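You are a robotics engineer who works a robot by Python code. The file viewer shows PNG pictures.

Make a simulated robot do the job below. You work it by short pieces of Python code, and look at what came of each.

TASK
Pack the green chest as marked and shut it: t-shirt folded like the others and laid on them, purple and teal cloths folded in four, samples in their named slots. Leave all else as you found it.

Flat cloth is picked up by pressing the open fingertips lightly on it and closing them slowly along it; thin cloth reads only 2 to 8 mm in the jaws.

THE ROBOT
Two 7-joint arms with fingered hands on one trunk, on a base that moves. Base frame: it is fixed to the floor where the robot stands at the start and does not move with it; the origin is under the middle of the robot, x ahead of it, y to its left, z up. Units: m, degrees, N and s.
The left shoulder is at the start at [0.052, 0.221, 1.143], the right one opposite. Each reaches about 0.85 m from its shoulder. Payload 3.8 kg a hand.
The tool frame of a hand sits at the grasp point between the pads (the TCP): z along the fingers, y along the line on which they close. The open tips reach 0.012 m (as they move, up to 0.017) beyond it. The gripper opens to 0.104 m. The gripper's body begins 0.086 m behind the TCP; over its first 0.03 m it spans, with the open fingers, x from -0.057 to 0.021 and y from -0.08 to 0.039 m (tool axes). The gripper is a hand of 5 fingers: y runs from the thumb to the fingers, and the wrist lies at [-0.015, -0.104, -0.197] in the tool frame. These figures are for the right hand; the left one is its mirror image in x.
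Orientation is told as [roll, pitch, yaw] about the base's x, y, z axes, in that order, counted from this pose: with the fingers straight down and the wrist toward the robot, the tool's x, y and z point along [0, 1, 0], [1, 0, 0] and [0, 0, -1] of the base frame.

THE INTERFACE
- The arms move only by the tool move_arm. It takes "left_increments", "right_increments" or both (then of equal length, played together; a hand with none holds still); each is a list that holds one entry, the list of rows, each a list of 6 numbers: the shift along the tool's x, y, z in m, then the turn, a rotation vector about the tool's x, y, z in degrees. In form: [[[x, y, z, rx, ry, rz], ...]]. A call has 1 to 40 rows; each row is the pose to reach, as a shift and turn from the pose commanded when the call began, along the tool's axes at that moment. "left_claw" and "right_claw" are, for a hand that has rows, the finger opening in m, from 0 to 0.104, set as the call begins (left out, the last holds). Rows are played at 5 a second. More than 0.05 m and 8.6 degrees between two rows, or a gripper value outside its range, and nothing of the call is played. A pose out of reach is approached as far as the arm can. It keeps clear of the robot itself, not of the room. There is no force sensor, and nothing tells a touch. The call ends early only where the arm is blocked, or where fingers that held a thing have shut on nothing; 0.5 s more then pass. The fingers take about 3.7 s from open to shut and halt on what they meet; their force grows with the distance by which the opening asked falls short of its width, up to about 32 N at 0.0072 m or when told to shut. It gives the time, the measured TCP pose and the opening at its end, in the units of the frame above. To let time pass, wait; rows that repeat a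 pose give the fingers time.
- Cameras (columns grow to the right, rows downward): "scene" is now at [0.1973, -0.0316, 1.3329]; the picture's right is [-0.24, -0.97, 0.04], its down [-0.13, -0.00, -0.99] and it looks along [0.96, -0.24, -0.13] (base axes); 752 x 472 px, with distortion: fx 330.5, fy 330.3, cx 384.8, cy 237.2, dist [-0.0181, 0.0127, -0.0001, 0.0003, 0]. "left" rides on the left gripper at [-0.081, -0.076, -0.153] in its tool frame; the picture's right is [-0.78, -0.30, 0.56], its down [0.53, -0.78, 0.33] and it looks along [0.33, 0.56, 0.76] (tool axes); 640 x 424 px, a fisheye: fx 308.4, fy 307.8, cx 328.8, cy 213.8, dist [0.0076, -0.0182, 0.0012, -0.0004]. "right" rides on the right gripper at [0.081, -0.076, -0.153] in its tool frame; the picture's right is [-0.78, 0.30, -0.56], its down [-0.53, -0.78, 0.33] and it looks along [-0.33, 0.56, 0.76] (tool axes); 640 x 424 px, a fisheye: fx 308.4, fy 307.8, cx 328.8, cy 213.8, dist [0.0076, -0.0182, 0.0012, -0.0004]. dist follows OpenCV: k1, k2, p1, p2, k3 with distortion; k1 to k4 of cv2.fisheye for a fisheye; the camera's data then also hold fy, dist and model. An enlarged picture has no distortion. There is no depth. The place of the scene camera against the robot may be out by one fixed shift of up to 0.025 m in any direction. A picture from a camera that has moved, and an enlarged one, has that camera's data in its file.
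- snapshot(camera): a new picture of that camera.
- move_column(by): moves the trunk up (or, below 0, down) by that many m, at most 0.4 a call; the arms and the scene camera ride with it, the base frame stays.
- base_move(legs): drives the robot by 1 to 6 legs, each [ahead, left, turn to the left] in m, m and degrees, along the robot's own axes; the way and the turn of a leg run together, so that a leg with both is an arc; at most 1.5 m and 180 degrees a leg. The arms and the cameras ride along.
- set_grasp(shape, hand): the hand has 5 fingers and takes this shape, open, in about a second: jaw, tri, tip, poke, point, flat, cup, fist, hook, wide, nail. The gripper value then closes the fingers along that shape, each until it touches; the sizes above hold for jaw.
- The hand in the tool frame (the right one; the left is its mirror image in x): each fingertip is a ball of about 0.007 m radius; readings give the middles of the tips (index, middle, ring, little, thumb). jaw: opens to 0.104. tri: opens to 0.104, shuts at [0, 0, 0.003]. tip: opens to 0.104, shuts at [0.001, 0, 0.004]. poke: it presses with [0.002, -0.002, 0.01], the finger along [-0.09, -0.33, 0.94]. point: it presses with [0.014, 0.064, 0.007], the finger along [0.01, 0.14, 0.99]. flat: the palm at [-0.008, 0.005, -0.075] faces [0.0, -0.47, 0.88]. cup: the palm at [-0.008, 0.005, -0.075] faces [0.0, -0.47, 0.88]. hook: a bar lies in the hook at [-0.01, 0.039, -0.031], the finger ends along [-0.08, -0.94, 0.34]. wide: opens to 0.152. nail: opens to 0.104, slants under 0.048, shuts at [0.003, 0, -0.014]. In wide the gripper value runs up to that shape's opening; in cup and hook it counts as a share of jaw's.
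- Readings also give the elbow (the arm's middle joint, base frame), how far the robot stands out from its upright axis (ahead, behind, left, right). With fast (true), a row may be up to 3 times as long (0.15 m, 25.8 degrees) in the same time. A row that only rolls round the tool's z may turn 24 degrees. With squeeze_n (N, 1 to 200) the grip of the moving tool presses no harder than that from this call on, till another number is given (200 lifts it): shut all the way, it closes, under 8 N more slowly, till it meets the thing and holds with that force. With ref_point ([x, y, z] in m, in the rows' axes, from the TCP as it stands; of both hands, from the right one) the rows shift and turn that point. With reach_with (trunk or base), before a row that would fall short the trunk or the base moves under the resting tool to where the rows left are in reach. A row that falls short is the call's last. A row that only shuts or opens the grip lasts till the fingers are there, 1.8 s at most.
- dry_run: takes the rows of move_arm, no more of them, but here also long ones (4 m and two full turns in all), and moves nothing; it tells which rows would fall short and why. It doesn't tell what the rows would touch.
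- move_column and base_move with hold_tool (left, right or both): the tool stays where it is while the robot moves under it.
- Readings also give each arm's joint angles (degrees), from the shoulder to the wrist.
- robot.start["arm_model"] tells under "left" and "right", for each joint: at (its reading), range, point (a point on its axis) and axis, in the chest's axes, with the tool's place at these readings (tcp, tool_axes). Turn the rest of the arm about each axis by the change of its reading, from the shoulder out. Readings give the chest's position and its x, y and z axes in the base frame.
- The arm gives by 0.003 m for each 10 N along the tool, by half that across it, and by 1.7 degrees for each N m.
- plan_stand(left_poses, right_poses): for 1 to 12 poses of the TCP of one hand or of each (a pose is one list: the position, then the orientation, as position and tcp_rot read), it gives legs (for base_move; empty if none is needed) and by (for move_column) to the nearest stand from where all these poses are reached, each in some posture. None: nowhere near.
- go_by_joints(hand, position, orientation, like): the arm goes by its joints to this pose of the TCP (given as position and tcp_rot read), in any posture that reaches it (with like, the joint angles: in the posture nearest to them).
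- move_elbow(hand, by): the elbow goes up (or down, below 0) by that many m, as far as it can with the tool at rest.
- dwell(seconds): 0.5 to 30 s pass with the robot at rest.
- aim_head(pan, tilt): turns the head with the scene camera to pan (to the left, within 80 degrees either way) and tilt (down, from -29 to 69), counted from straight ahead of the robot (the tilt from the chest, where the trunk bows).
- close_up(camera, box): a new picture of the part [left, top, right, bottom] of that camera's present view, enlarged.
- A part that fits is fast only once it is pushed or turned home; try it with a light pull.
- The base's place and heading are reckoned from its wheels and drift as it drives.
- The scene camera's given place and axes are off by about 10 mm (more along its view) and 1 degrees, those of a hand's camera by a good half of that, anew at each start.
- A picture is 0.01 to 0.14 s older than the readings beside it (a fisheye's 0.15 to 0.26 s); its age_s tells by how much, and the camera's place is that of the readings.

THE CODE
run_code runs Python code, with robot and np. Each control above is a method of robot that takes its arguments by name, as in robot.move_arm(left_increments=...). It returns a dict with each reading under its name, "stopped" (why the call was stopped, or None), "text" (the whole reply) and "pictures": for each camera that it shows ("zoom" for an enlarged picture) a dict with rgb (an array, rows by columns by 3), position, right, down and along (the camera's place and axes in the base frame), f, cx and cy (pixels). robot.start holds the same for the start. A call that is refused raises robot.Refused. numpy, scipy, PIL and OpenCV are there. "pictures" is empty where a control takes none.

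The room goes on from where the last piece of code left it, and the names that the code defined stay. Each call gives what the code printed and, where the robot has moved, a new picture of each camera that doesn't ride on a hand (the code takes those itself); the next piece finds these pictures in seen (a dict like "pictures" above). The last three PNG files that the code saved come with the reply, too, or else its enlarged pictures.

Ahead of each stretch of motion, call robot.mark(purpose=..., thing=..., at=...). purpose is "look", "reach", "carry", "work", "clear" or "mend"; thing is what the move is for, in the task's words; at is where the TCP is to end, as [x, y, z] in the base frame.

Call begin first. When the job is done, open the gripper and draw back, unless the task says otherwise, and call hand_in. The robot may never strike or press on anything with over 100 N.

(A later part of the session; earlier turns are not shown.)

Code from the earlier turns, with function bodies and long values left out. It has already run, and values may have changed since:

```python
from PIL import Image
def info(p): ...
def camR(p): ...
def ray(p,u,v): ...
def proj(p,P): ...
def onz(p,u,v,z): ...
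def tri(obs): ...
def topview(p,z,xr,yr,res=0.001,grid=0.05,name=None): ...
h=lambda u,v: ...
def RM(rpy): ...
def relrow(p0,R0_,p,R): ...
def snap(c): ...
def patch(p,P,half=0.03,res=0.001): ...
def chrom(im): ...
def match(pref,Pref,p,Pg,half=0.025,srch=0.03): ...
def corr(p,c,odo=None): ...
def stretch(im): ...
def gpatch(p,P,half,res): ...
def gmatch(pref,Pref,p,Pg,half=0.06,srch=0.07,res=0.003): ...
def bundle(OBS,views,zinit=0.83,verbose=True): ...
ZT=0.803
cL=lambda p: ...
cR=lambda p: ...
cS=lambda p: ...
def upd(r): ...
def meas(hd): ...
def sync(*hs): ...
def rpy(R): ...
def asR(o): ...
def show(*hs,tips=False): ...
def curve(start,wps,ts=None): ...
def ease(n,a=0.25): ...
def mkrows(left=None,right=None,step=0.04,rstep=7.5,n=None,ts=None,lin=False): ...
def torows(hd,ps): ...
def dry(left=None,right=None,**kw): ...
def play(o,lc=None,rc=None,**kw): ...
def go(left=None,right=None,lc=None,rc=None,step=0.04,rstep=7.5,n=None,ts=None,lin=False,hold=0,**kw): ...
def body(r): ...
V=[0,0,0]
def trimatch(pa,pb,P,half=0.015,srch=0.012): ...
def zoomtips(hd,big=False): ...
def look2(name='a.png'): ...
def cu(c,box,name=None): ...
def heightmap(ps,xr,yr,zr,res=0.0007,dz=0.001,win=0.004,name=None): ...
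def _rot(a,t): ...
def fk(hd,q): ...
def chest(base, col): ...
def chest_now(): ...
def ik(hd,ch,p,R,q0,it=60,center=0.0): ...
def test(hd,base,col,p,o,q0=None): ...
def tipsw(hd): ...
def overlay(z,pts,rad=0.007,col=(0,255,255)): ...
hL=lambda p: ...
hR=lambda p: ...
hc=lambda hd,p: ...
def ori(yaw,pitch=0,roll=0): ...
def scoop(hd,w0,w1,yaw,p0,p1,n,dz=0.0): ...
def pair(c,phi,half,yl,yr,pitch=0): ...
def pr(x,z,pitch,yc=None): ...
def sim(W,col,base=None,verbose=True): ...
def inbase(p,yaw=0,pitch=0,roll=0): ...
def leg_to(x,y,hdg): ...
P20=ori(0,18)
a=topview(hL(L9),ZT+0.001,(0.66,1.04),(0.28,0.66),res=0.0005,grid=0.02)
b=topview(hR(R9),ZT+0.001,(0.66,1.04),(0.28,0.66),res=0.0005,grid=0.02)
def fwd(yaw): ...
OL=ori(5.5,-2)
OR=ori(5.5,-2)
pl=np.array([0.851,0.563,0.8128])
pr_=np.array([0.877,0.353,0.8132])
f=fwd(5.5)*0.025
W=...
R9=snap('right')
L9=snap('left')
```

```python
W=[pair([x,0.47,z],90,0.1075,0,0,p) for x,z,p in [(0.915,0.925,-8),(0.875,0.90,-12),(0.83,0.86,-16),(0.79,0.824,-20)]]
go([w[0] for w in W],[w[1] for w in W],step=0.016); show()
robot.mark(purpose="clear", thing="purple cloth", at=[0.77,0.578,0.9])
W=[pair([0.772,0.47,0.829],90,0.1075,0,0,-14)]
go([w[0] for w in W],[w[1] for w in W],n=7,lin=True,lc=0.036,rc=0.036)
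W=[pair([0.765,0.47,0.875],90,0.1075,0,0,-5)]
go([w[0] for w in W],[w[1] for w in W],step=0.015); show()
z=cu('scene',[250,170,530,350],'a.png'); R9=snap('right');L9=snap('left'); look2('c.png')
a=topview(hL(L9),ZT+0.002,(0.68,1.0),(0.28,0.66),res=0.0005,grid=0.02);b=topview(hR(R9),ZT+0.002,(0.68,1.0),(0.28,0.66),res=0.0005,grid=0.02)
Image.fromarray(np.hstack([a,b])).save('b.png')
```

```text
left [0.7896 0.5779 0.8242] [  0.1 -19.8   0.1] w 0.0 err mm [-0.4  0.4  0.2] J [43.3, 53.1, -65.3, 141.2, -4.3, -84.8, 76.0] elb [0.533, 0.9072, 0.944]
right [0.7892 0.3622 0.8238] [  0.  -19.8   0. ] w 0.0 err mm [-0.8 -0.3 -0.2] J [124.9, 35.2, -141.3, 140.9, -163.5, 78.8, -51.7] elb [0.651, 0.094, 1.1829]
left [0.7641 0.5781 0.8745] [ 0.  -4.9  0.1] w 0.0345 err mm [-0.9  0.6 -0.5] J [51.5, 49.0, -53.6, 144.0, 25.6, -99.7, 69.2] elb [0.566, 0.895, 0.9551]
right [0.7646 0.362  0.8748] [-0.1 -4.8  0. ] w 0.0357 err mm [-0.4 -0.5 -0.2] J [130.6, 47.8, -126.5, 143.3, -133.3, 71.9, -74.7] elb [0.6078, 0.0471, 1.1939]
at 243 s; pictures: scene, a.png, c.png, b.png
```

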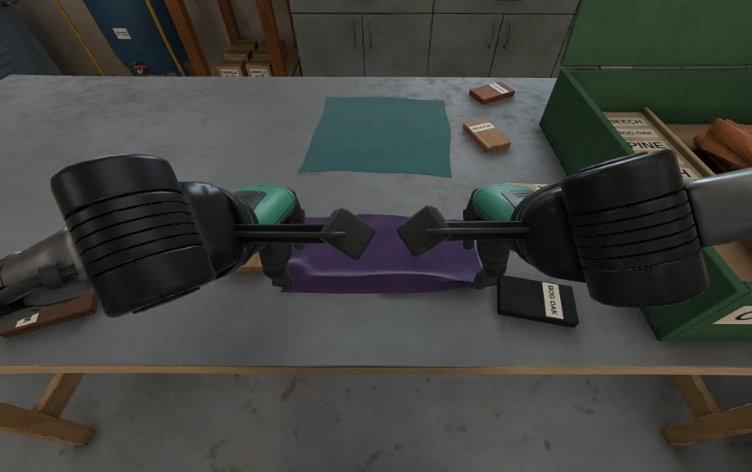

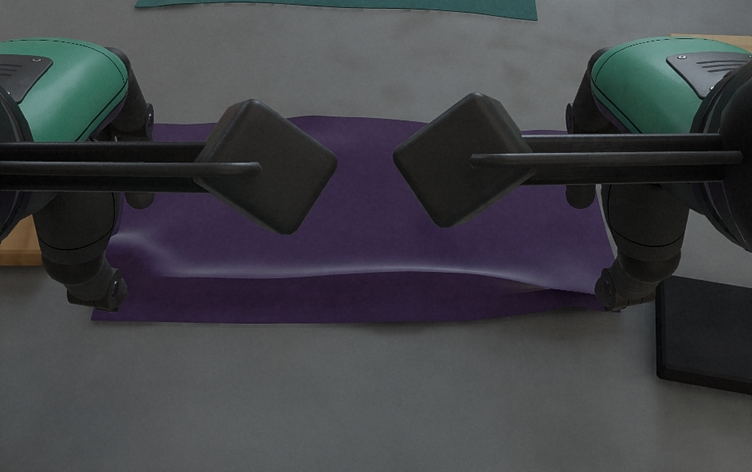

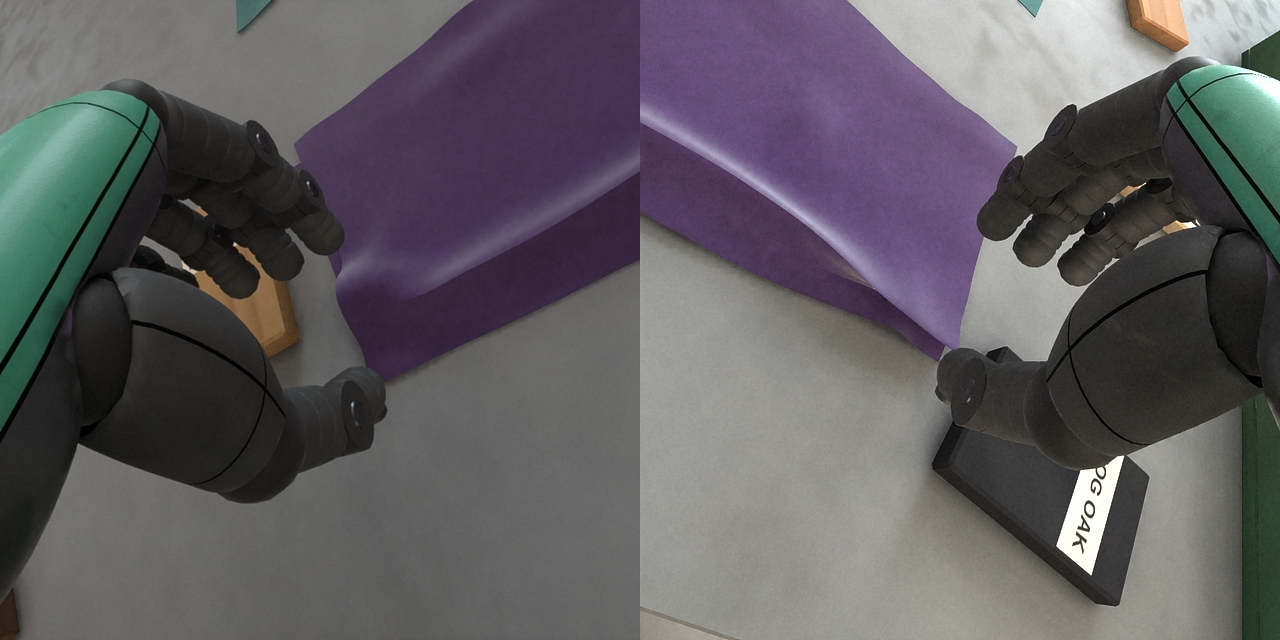

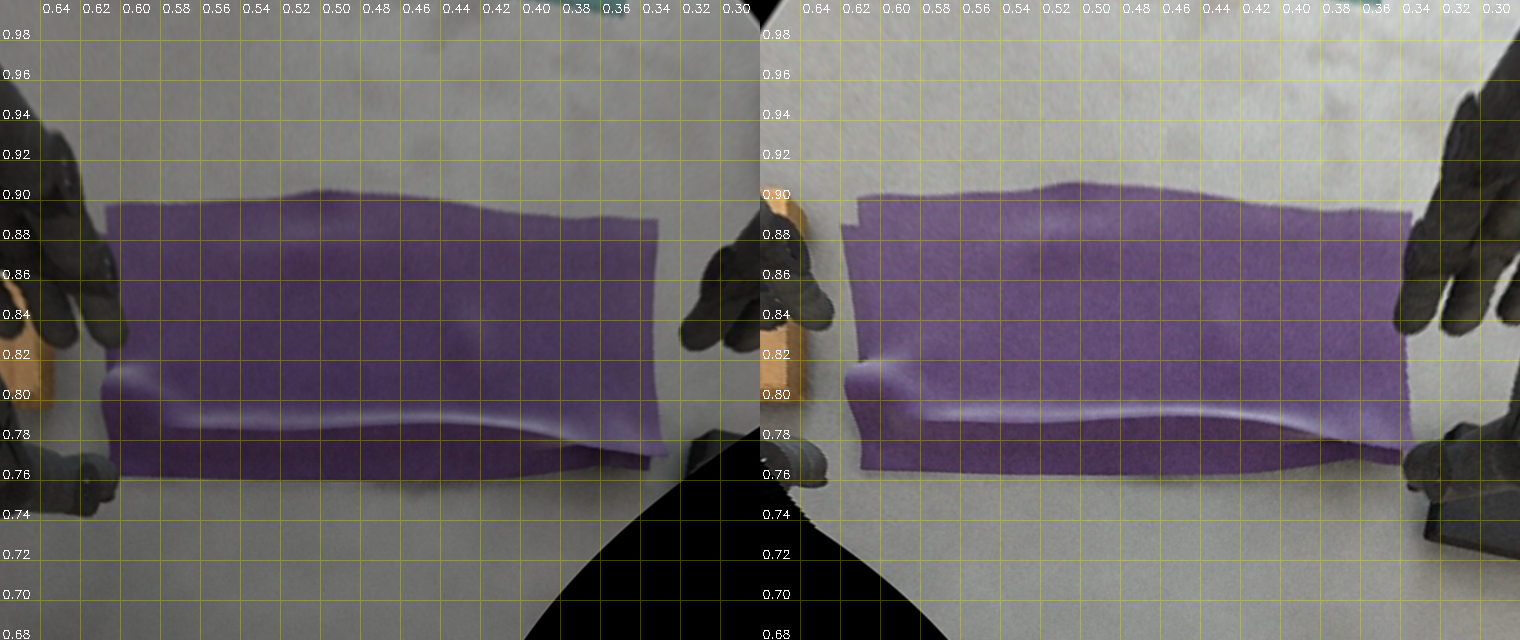

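```python
robot.mark(purpose="reach", thing="purple cloth", at=[0.838,0.474,0.814])
OR=ori(-90,-2); pc=np.array([0.838,0.474,0.8135])
Lw=[([0.83,0.68,0.95],V),([0.92,0.76,1.0],V)]; Rw=[([0.80,0.40,0.90],ori(-30,-2)),(pc+[0,0,0.05],OR)]
d=dry(Lw,Rw,ts=[0.4,1]); print(d); assert d[1]==['every row is in reach']
go(Lw,Rw,ts=[0.4,1],rc=0.05,lc=0.05); show()
R9=snap('right'); a=topview(hR(R9),ZT+0.002,(0.68,1.0),(0.28,0.66),res=0.0005,grid=0.02); b=topview(cS(snap('scene')),ZT+0.002,(0.68,1.0),(0.28,0.66),res=0.0005,grid=0.02)
Image.fromarray(np.hstack([a,b])).save('b.png')
```

```text
(17, ['every row is in reach'])
left [0.9198 0.7607 0.9995] [ 0.3 -0.1 -0.1] w 0.0474 err mm [-0.2  0.7 -0.5] J [68.1, 57.4, -33.1, 106.8, 57.9, -90.6, 31.6] elb [0.5739, 0.9273, 1.0309]
right [0.837  0.4742 0.8629] [ -0.2  -2.  -90. ] w 0.049 err mm [-1.   0.2 -0.6] J [110.1, -3.0, -109.1, 73.8, -86.6, 111.4, -17.7] elb [0.702, 0.2898, 1.1398]
at 247 s; pictures: scene, b.png
```

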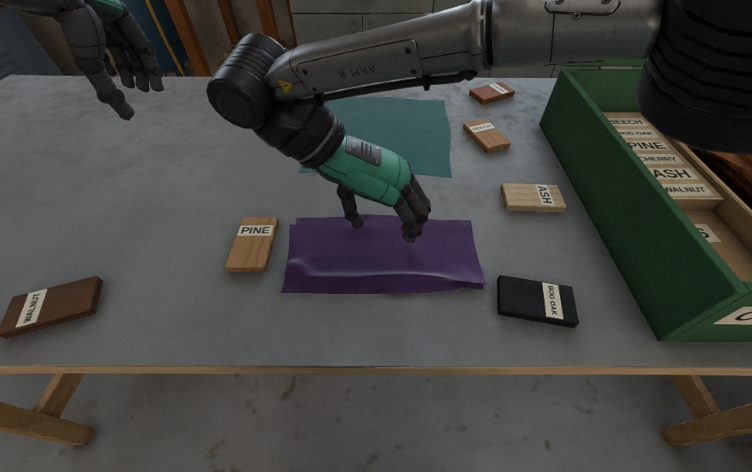

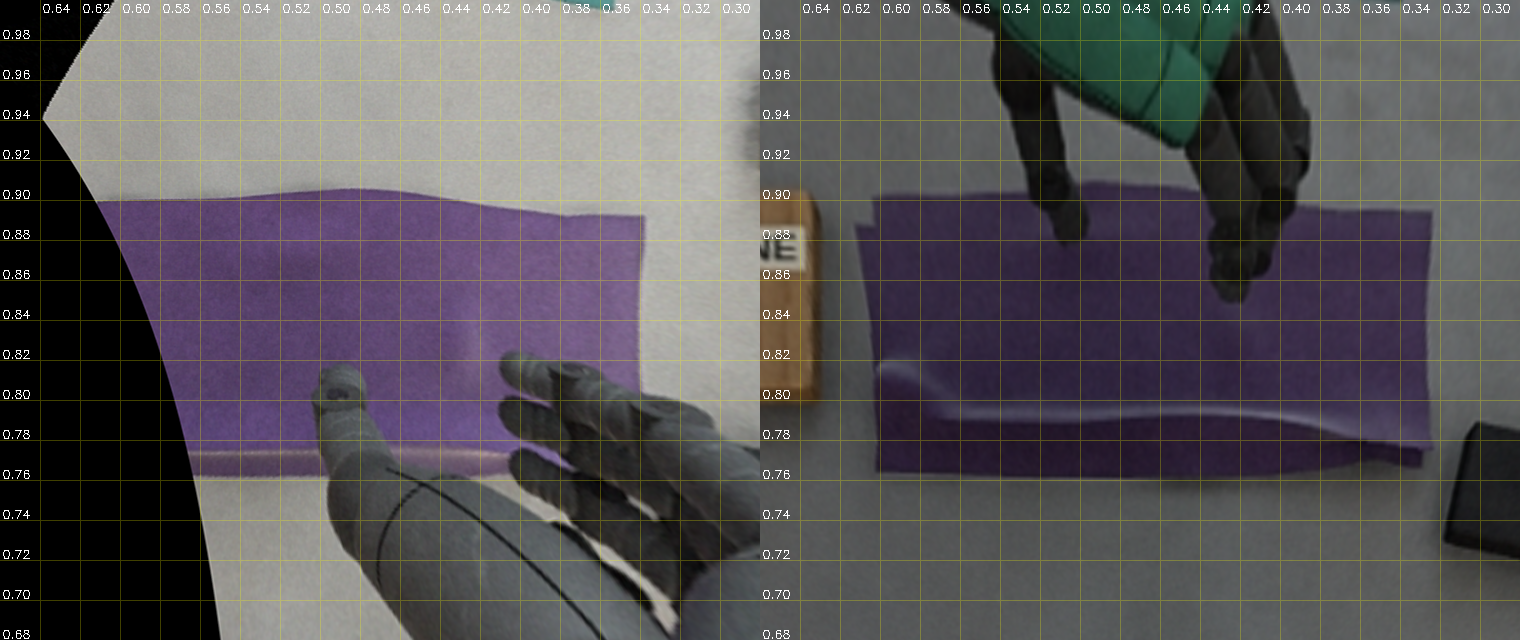

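```python
pc=np.array([0.837,0.478,0.8128])
go(right=[(pc,OR)],step=0.013,hold=1); show('right',tips=True); z1=zoomtips('right')
f=fwd(-90)*0.025
go(right=[(pc-f,OR)],n=9,lin=True,hold=2,rc=0,squeeze_n=10); show('right',tips=True); z2=zoomtips('right')
robot.mark(purpose="work", thing="purple cloth", at=[0.837,0.49,0.97])
go(right=[(pc-f*0.8+[0,0,0.03],OR)],step=0.01); show('right',tips=True); z3=zoomtips('right')
Image.fromarray(np.hstack([z1['rgb'],z2['rgb'],z3['rgb']])).save('b.png'); z=cu('scene',[250,170,530,350],'a.png')
```

```text
right [0.8356 0.4782 0.8153] [ -0.1  -1.8 -89.9] w 0.0488 err mm [-1.4  0.2  2.5] J [99.1, -3.1, -104.4, 70.9, -98.1, 113.2, -17.4] elb [0.703, 0.2922, 1.0879]
   tips [[0.0061, 0.0313, 0.0042], [-0.0105, 0.0322, 0.0041], [-0.0279, 0.0318, 0.0003], [-0.0428, 0.0339, -0.012], [0.0006, -0.0314, 0.0027]]
right [0.8358 0.5034 0.8149] [ -0.1  -2.  -89.9] w 0.0 err mm [-1.2  0.4  2.1] J [96.5, -8.1, -101.7, 64.6, -101.2, 115.4, -18.9] elb [0.698, 0.3169, 1.076]
   tips [[0.0064, 0.0029, 0.0037], [-0.0109, -0.0005, 0.0049], [-0.0279, -0.0007, -0.0002], [-0.0423, 0.0006, -0.0116], [-0.0002, -0.0053, 0.0037]]
right [0.8361 0.4979 0.8427] [ -0.2  -2.1 -89.8] w 0.0 err mm [-0.9 -0.1 -0.1] J [101.7, -6.7, -103.2, 67.5, -95.7, 115.5, -18.4] elb [0.7008, 0.3099, 1.1009]
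   tips [[0.0054, 0.0049, 0.0054], [-0.0115, 0.0025, 0.0032], [-0.0275, 0.0039, 0.0001], [-0.0429, 0.0051, -0.012], [0.0007, -0.0031, 0.0021]]
at 253 s; pictures: scene, b.png, a.png
```

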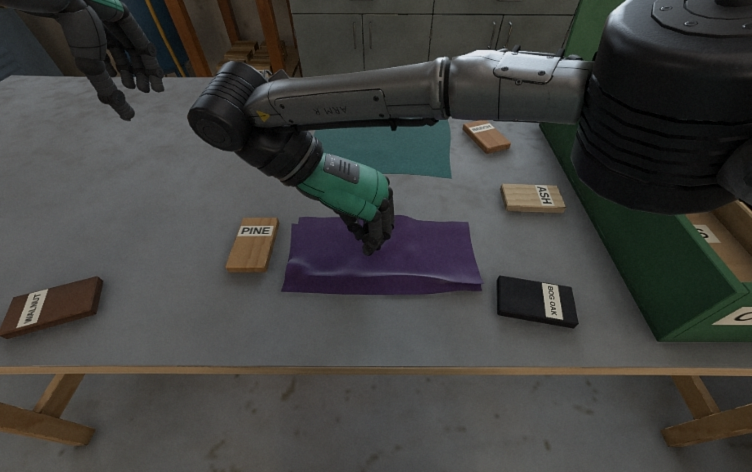

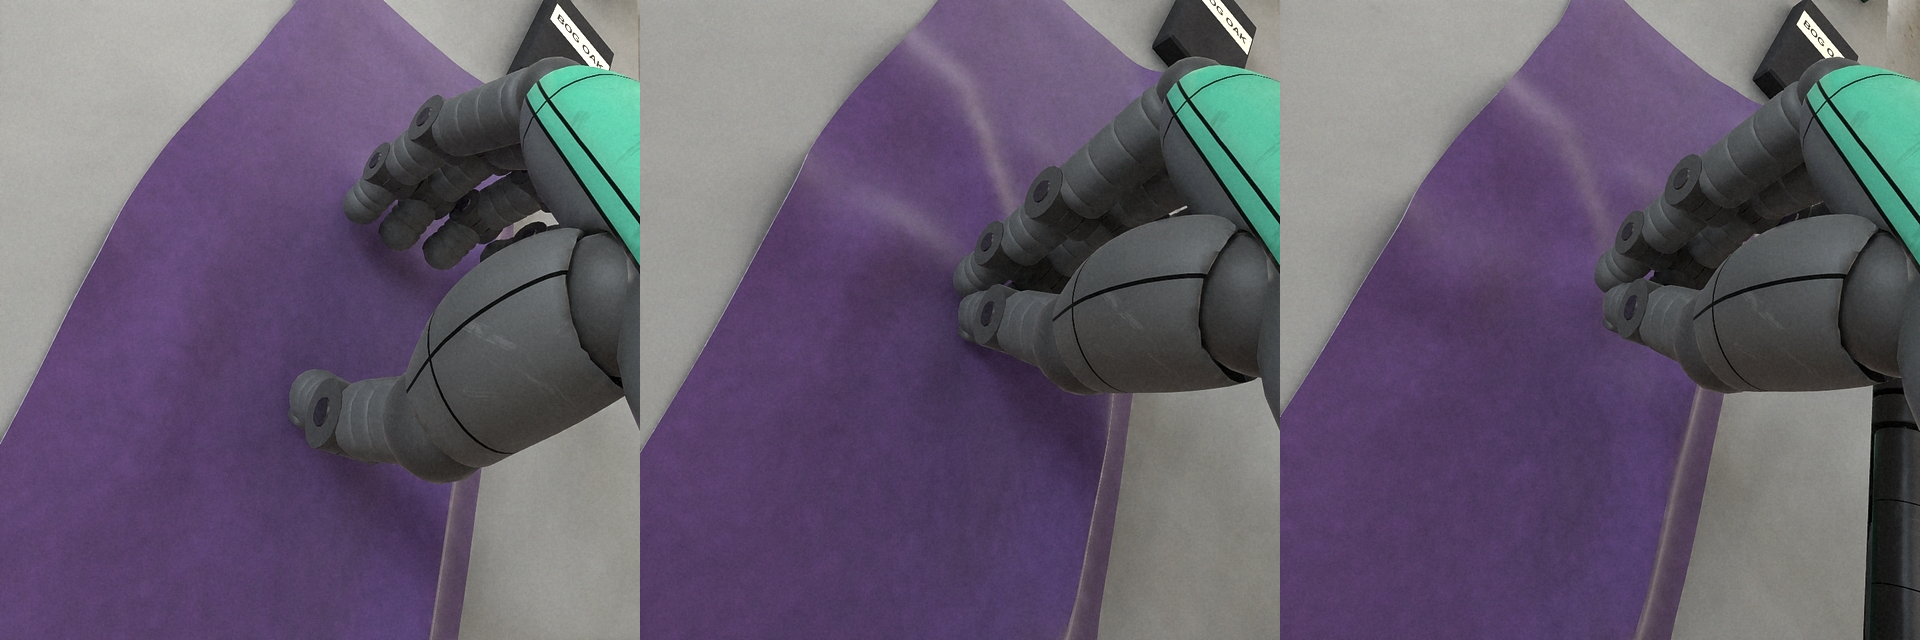

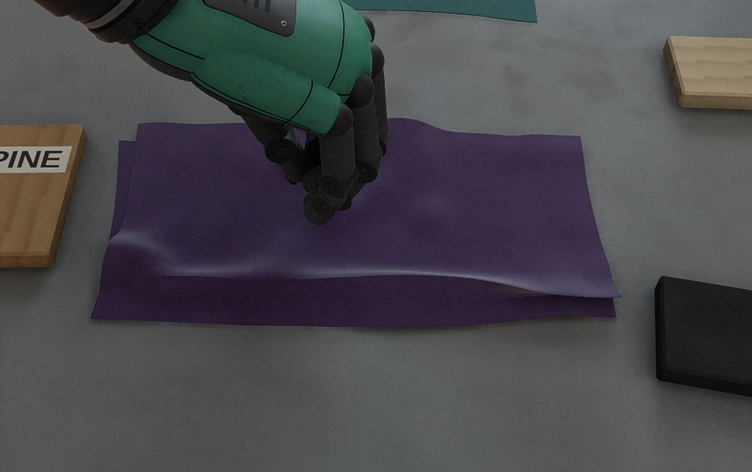

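```python
robot.mark(purpose="mend", thing="purple cloth", at=[0.837,0.479,0.812])
OR=ori(-88,-0.5); pc=np.array([0.837,0.479,0.811])
go(right=[(pc+[0,0,0.028],OR)],n=8,lin=True,rc=0.05,hold=1); show('right')
go(right=[(pc,OR)],step=0.01,hold=1); show('right',tips=True); z1=zoomtips('right')
f=fwd(-88)*0.025
go(right=[(pc-f,OR)],n=9,lin=True,hold=2,rc=0,squeeze_n=12); show('right',tips=True); z2=zoomtips('right')
Image.fromarray(np.hstack([z1['rgb'],z2['rgb']])).save('b.png'); z=cu('scene',[250,170,530,350],'a.png')
```

```text
right [0.8363 0.4785 0.8386] [ -0.1  -0.6 -87.7] w 0.0492 err mm [-0.7 -0.5 -0.4] J [102.2, -1.3, -103.3, 74.6, -96.5, 113.3, -18.5] elb [0.7051, 0.282, 1.1041]
right [0.8361 0.4794 0.8144] [  0.   -0.2 -87.8] w 0.0495 err mm [-0.9  0.4  3.4] J [98.1, -1.4, -102.3, 73.4, -100.7, 113.0, -18.5] elb [0.705, 0.2831, 1.082]
   tips [[0.0059, 0.0311, 0.0044], [-0.0112, 0.0324, 0.0042], [-0.0278, 0.0319, -0.0001], [-0.0432, 0.0343, -0.0122], [-0.0007, -0.0325, 0.0031]]
right [0.835  0.5034 0.8152] [ -0.1  -0.7 -87.9] w 0.0 err mm [-1.1 -0.6  4.2] J [95.3, -6.2, -99.3, 67.4, -104.0, 115.6, -19.8] elb [0.6999, 0.3077, 1.07]
   tips [[0.0054, 0.0046, 0.0052], [-0.0108, 0.0064, 0.0053], [-0.0281, -0.0004, 0.0004], [-0.0423, 0.0021, -0.0119], [-0.0002, -0.0096, 0.0037]]
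at 259 s; pictures: scene, b.png, a.png
```

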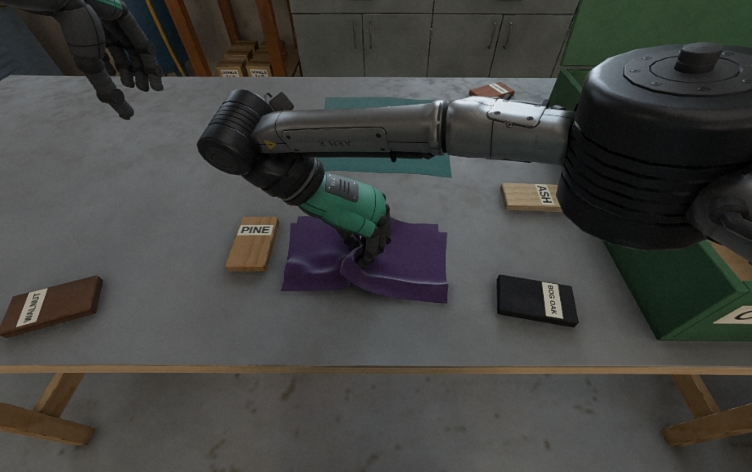

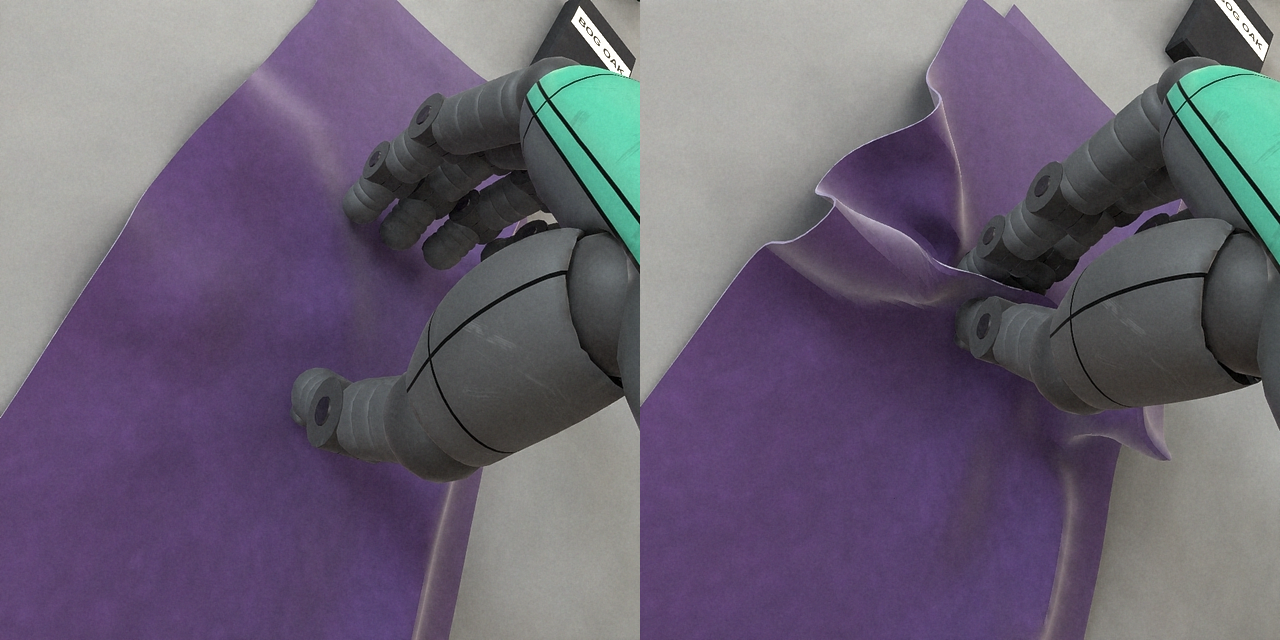

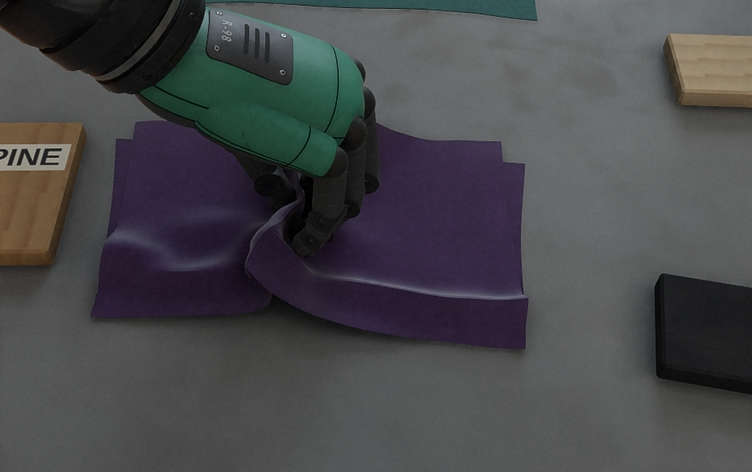

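```python
robot.mark(purpose="work", thing="purple cloth", at=[0.837,0.45,0.97])
go(right=[([0.837,0.495,0.86],ori(-86,0)),([0.837,0.47,0.93],ori(-80,0)),([0.837,0.45,0.975],ori(-70,0))],step=0.018,hold=1); show('right',tips=True)
z1=zoomtips('right'); L9=snap('left')
Image.fromarray(z1['rgb']).save('b.png'); z=cu('scene',[280,90,520,300],'a.png'); z=cu('left',[440,150,640,424],'c.png')
```

```text
right [0.8365 0.4502 0.9753] [ -0.1   0.1 -70. ] w 0.0 err mm [-0.5  0.2  0.3] J [131.8, 6.3, -111.2, 90.2, -80.0, 105.0, -36.5] elb [0.6719, 0.2428, 1.2439]
   tips [[0.0066, 0.0036, 0.0045], [-0.012, 0.0048, 0.0054], [-0.0281, -0.0004, 0.0004], [-0.0423, 0.0021, -0.0119], [-0.0001, -0.01, 0.0031]]
at 263 s; pictures: scene, b.png, a.png, c.png
```

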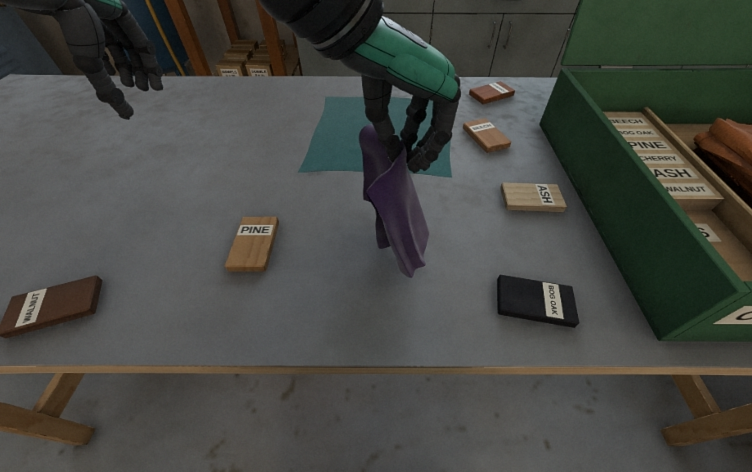

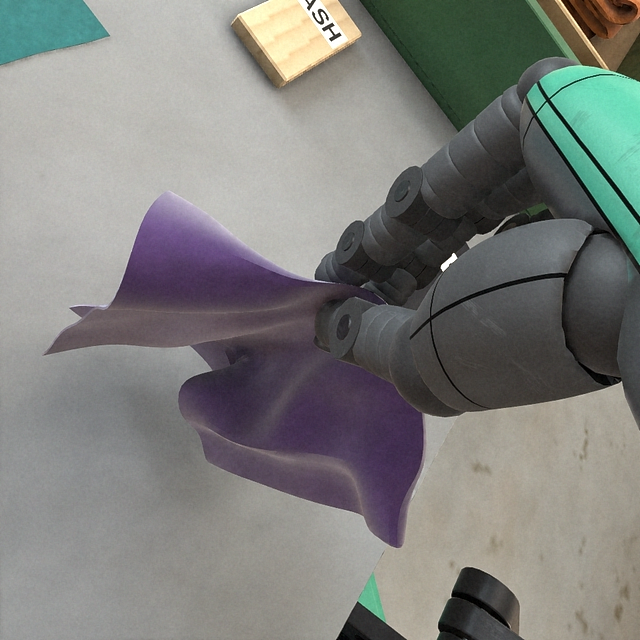

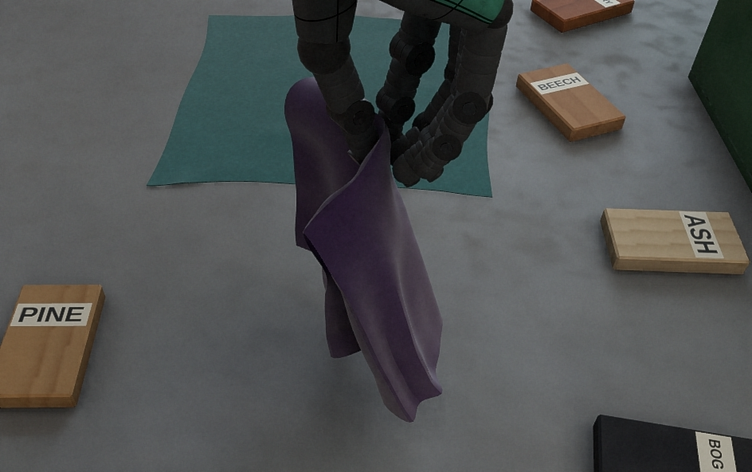

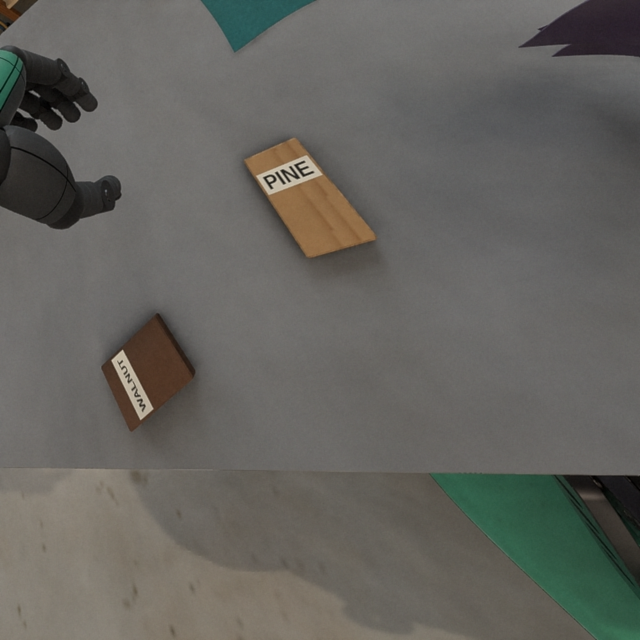

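```python
robot.mark(purpose="carry", thing="purple cloth", at=[0.86,0.03,0.84])
Rw=[([0.82,0.33,1.07],ori(-45,0)),([0.785,0.13,1.085],ori(-12,0)),([0.765,0.035,1.04],ori(0,0))]
d=dry(right=Rw,step=0.03); print(d); assert d[1]==['every row is in reach']
go(right=Rw,step=0.03,hold=2); upd(robot.aim_head(pan=-50,tilt=38)); show('right')
R9=snap('right');S9=snap('scene')
a=topview(hR(R9),0.815,(0.64,1.0),(-0.12,0.2),res=0.0005,grid=0.02); b=topview(cS(S9),0.815,(0.64,1.0),(-0.12,0.2),res=0.0005,grid=0.02)
Image.fromarray(np.hstack([a,b])).save('b.png'); Image.fromarray(R9['rgb']).resize((1280,848)).save('a.png')
```

```text
(20, ['every row is in reach'])
right [0.7657 0.0348 1.0398] [-0.2  0.  -0.1] w 0.0 err mm [ 0.7 -0.2 -0.2] J [148.3, 104.5, -106.1, 120.1, -95.3, 85.9, -164.1] elb [0.388, -0.041, 1.0642]
at 269 s; pictures: scene, b.png, a.png
```

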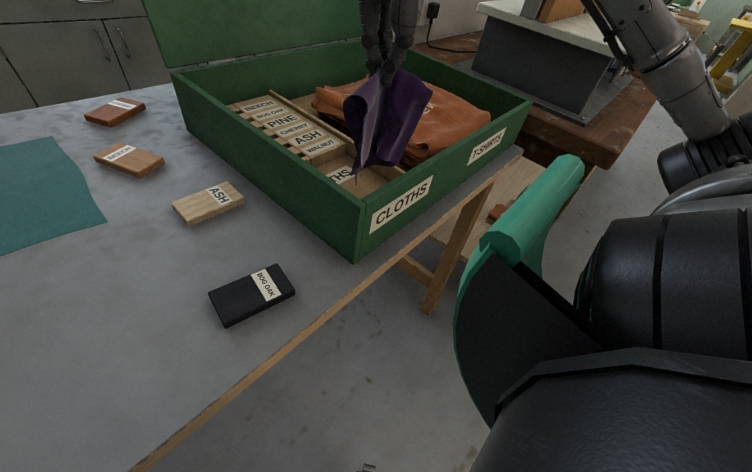

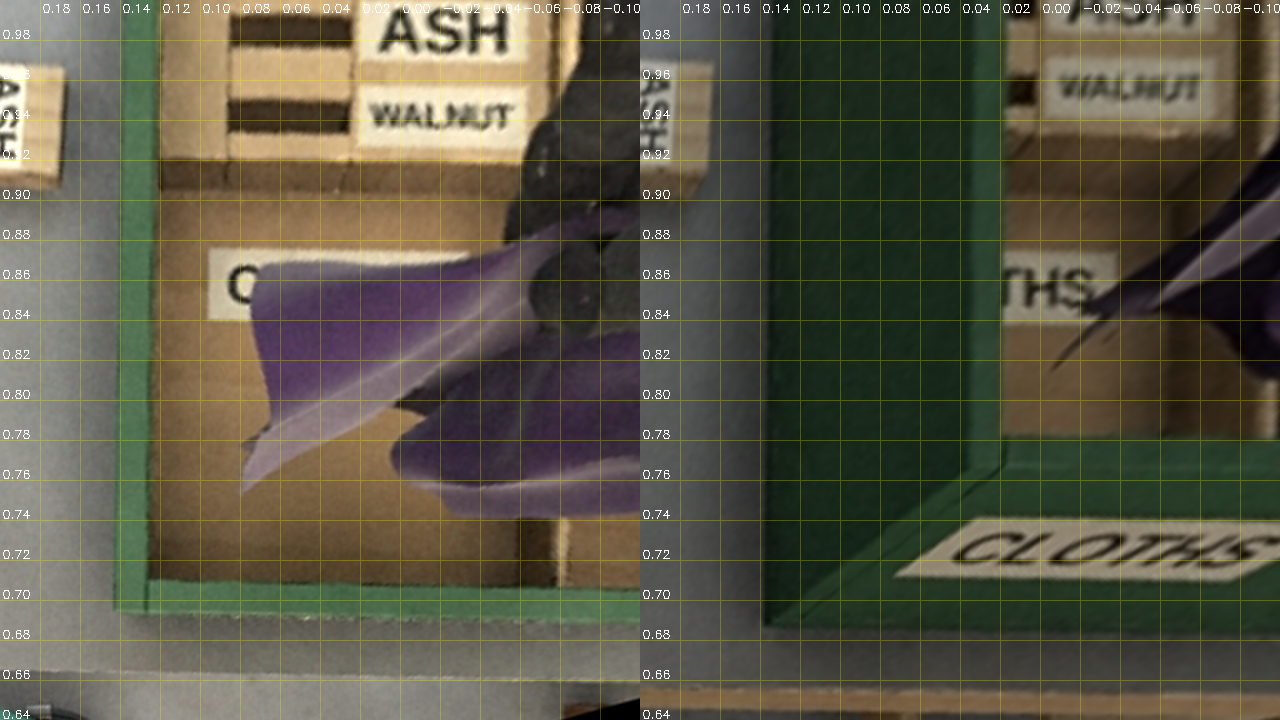

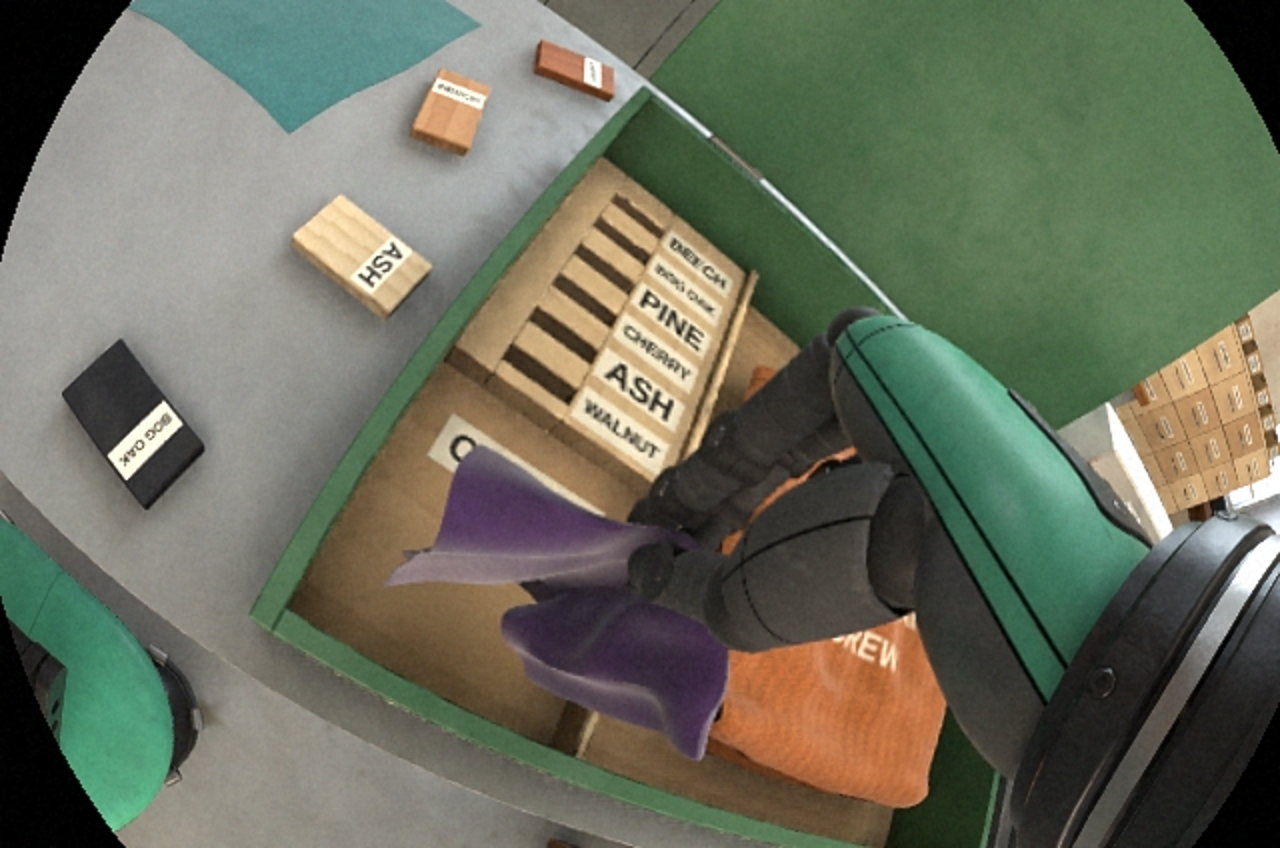

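```python
z1=cu('scene',[300,40,470,200],'a.png'); z2=cu('right',[180,200,380,400],'b.png')
s9,r9=cS(S9),cR(R9)
print('tip corner',tri([(s9,356,185),(r9,194,292)]))
print('crest end',tri([(s9,432,92),(r9,349,377)]))
Rw=[([0.745,0.033,0.965],ori(-3,2)),([0.765,0.033,0.93],ori(-4,6)),([0.81,0.033,0.895],ori(-5,12)),([0.85,0.033,0.86],ori(-5,18)),([0.868,0.033,0.84],ori(-5,22))]
print(dry(right=Rw,step=0.016))
```

```text
tip corner (array([0.7429, 0.0793, 0.8997]), [0.0017, 0.0017])
crest end (array([ 0.7125, -0.0199,  1.0274]), [0.0005, 0.0005])
(21, ['every row is in reach'])
at 269 s; pictures: scene, a.png, b.png
```

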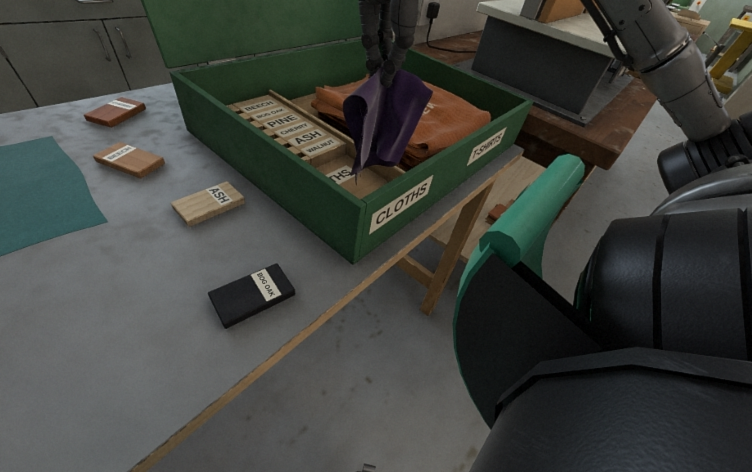

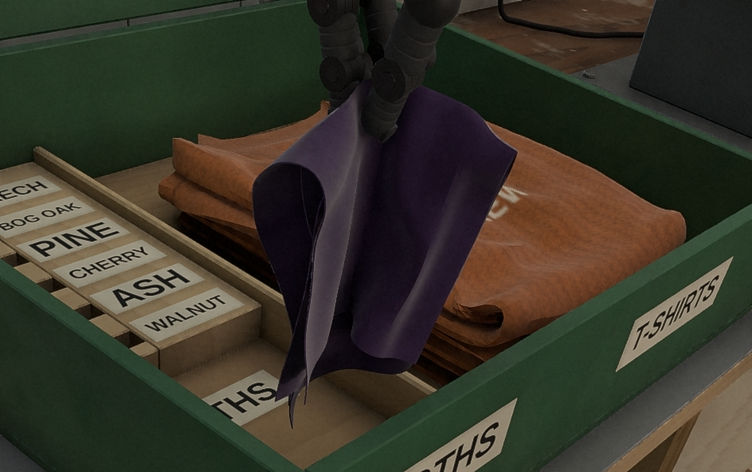

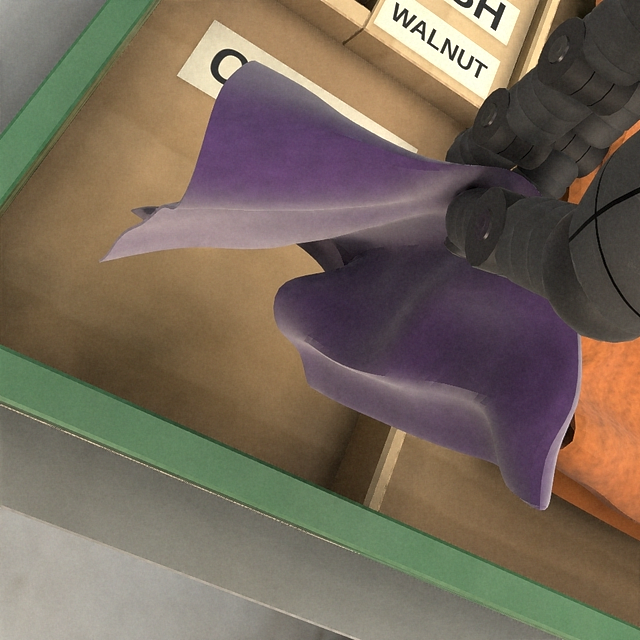

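```python
for yw in (8,4,0):
    Rw=[([0.762,0.035,0.965],ori(yw*0.5,0)),([0.775,0.035,0.935],ori(yw,2)),([0.82,0.034,0.90],ori(yw,8)),([0.855,0.033,0.865],ori(yw,12)),([0.872,0.033,0.842],ori(yw,15))]
    d=dry(right=Rw,step=0.016); print(yw,d)
    if d[1]==['every row is in reach']: break
assert d[1]==['every row is in reach']
go(right=Rw,step=0.016); show('right')
R9=snap('right'); topview(hR(R9),0.82,(0.68,0.96),(-0.1,0.16),res=0.0004,grid=0.02,name='b.png'); z2=cu('right',[180,170,480,424],'a.png')
```

```text
8 (20, ['right hand would fall short: row 9, 15, 18, 19 (row 9: joint 7 at its end (1 is at the shoulder); short by 0.012 m and 2.0 degrees; another posture of the arm reaches the last pose; with reach_with the robot looks for a place from which the rows are in reach)'])
4 (20, ['every row is in reach'])
right [0.8724 0.0326 0.8413] [-0.  14.9  4.2] w 0.0 err mm [ 0.4 -0.4 -0.7] J [125.8, 76.2, -126.5, 92.0, -88.6, 55.8, -169.5] elb [0.5039, -0.03, 1.1271]
at 273 s; pictures: scene, b.png, a.png
```

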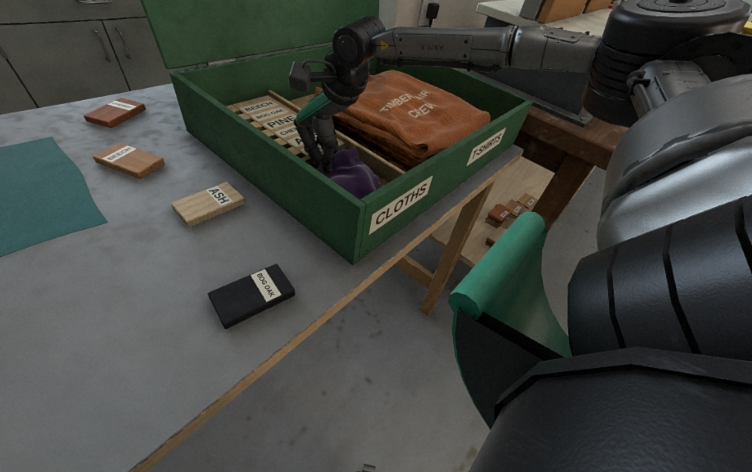

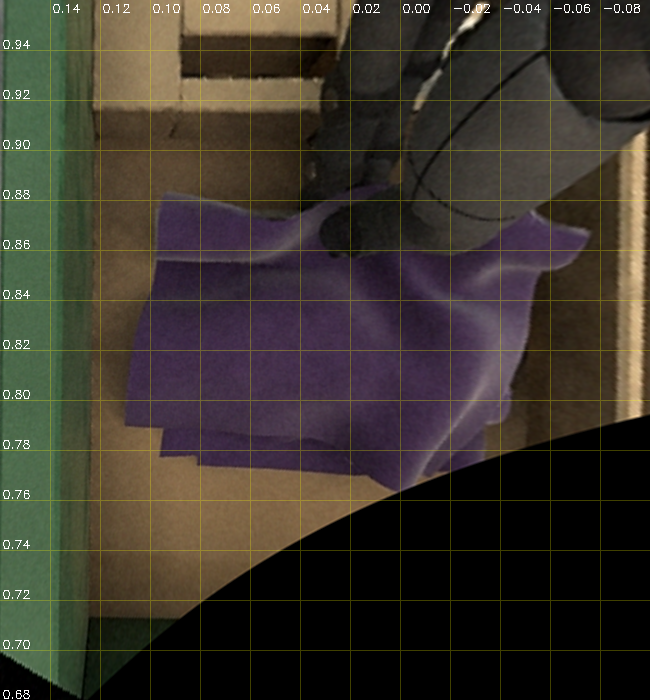

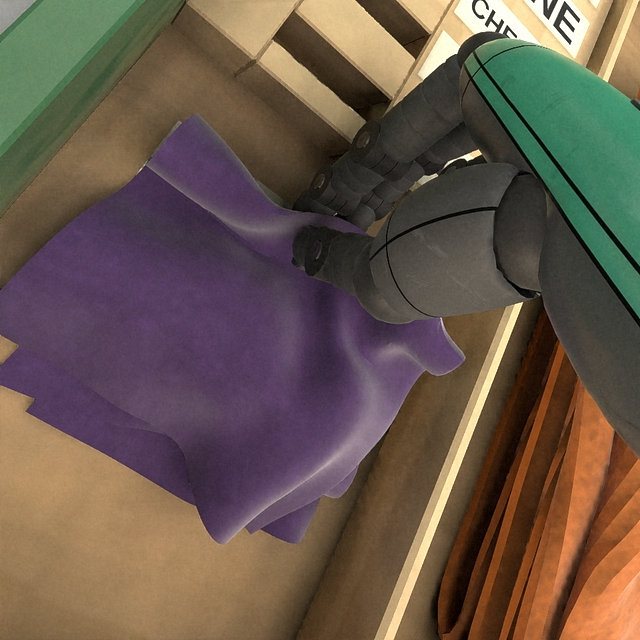

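```python
robot.mark(purpose="clear", thing="purple cloth", at=[0.85,0.05,1.0])
O=ori(4,15)
go(right=[([0.873,0.033,0.843],O),([0.876,0.033,0.852],O),([0.884,0.033,0.868],O)],n=6,ts=[0.35,0.7,1],lin=True,rc=0.024)
go(right=[([0.884,0.033,0.92],ori(2,10)),([0.86,0.03,1.0],ori(0,0))],step=0.02); show('right')
R9=snap('right'); z2=cu('right',[180,170,480,424],'a.png'); topview(hR(R9),0.82,(0.68,0.96),(-0.1,0.16),res=0.0004,grid=0.02,name='b.png'); z1=cu('scene',[290,110,420,220],'c.png')
```

```text
right [0.8606 0.0302 1.0006] [-0.2  0.1  0.1] w 0.0248 err mm [0.6 0.2 0.6] J [137.9, 89.3, -111.7, 105.1, -95.8, 69.0, -163.5] elb [0.4441, -0.0429, 1.1141]
at 278 s; pictures: scene, a.png, b.png, c.png
```

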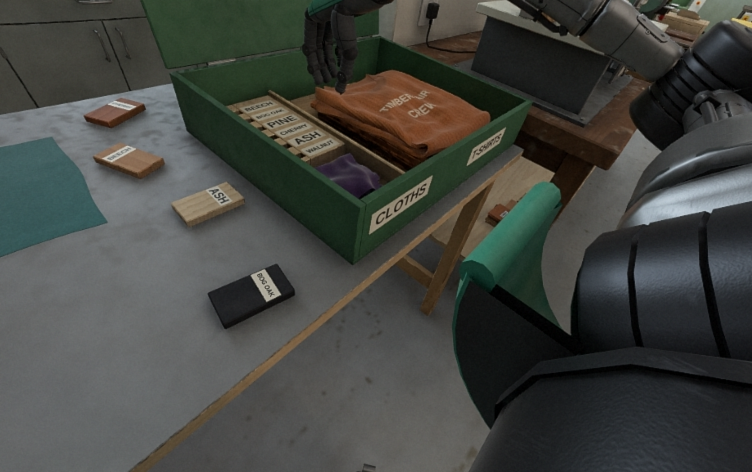

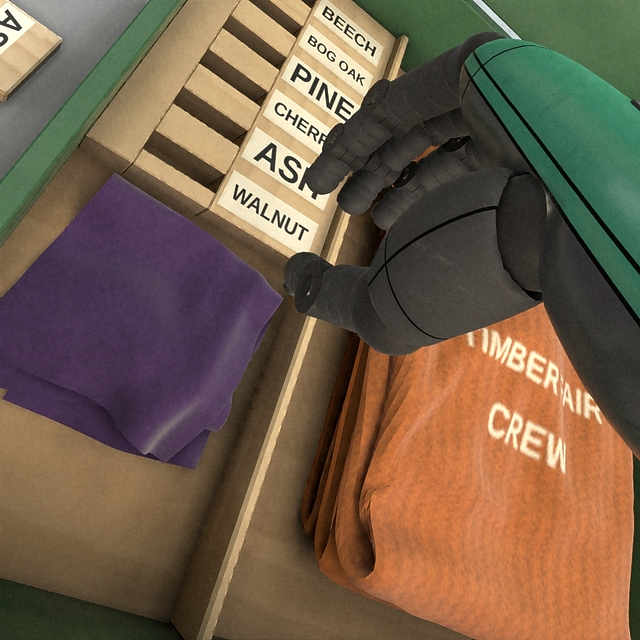

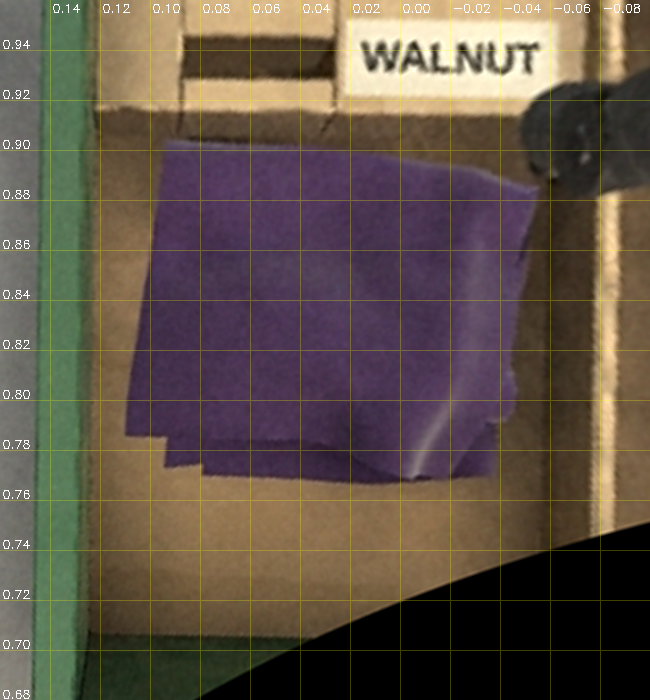

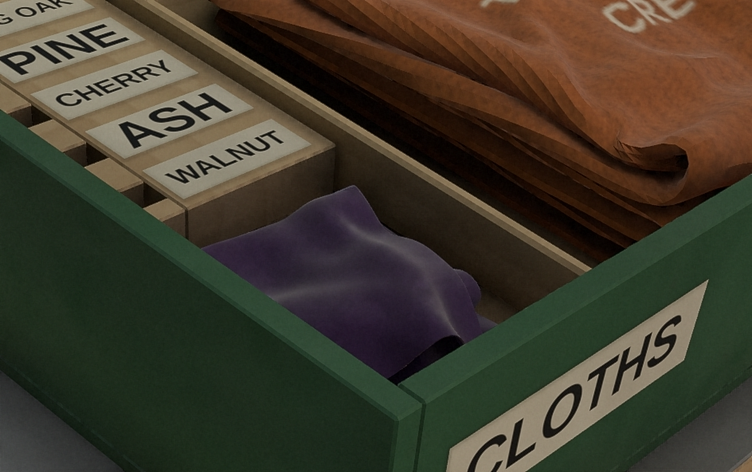

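```python
a,b=cS(z1),cR(z2)
for nm,p,q in [('far right corner',(356,187),(282,299)),('near ridge end',(462,338),(147,453)),('rack corner',(334,145),(305,257)),('rack mid',(186,208),(212,208))]:
    print(nm,tri([(a,*p),(b,*q)]))
H,C=heightmap([b,a],(0.75,0.96),(-0.08,0.13),(0.80,0.87),res=0.0004,win=0.005,name='a.png')
```

```text
far right corner (array([ 0.8841, -0.0617,  0.8276]), [0.0011, 0.0011])
near ridge end (array([ 0.7718, -0.0112,  0.8312]), [0.002, 0.002])
rack corner (array([ 0.916 , -0.0708,  0.8312]), [0.0045, 0.0045])
rack mid (array([0.9163, 0.0161, 0.8297]), [0.0008, 0.0008])
at 278 s; pictures: a.png
```

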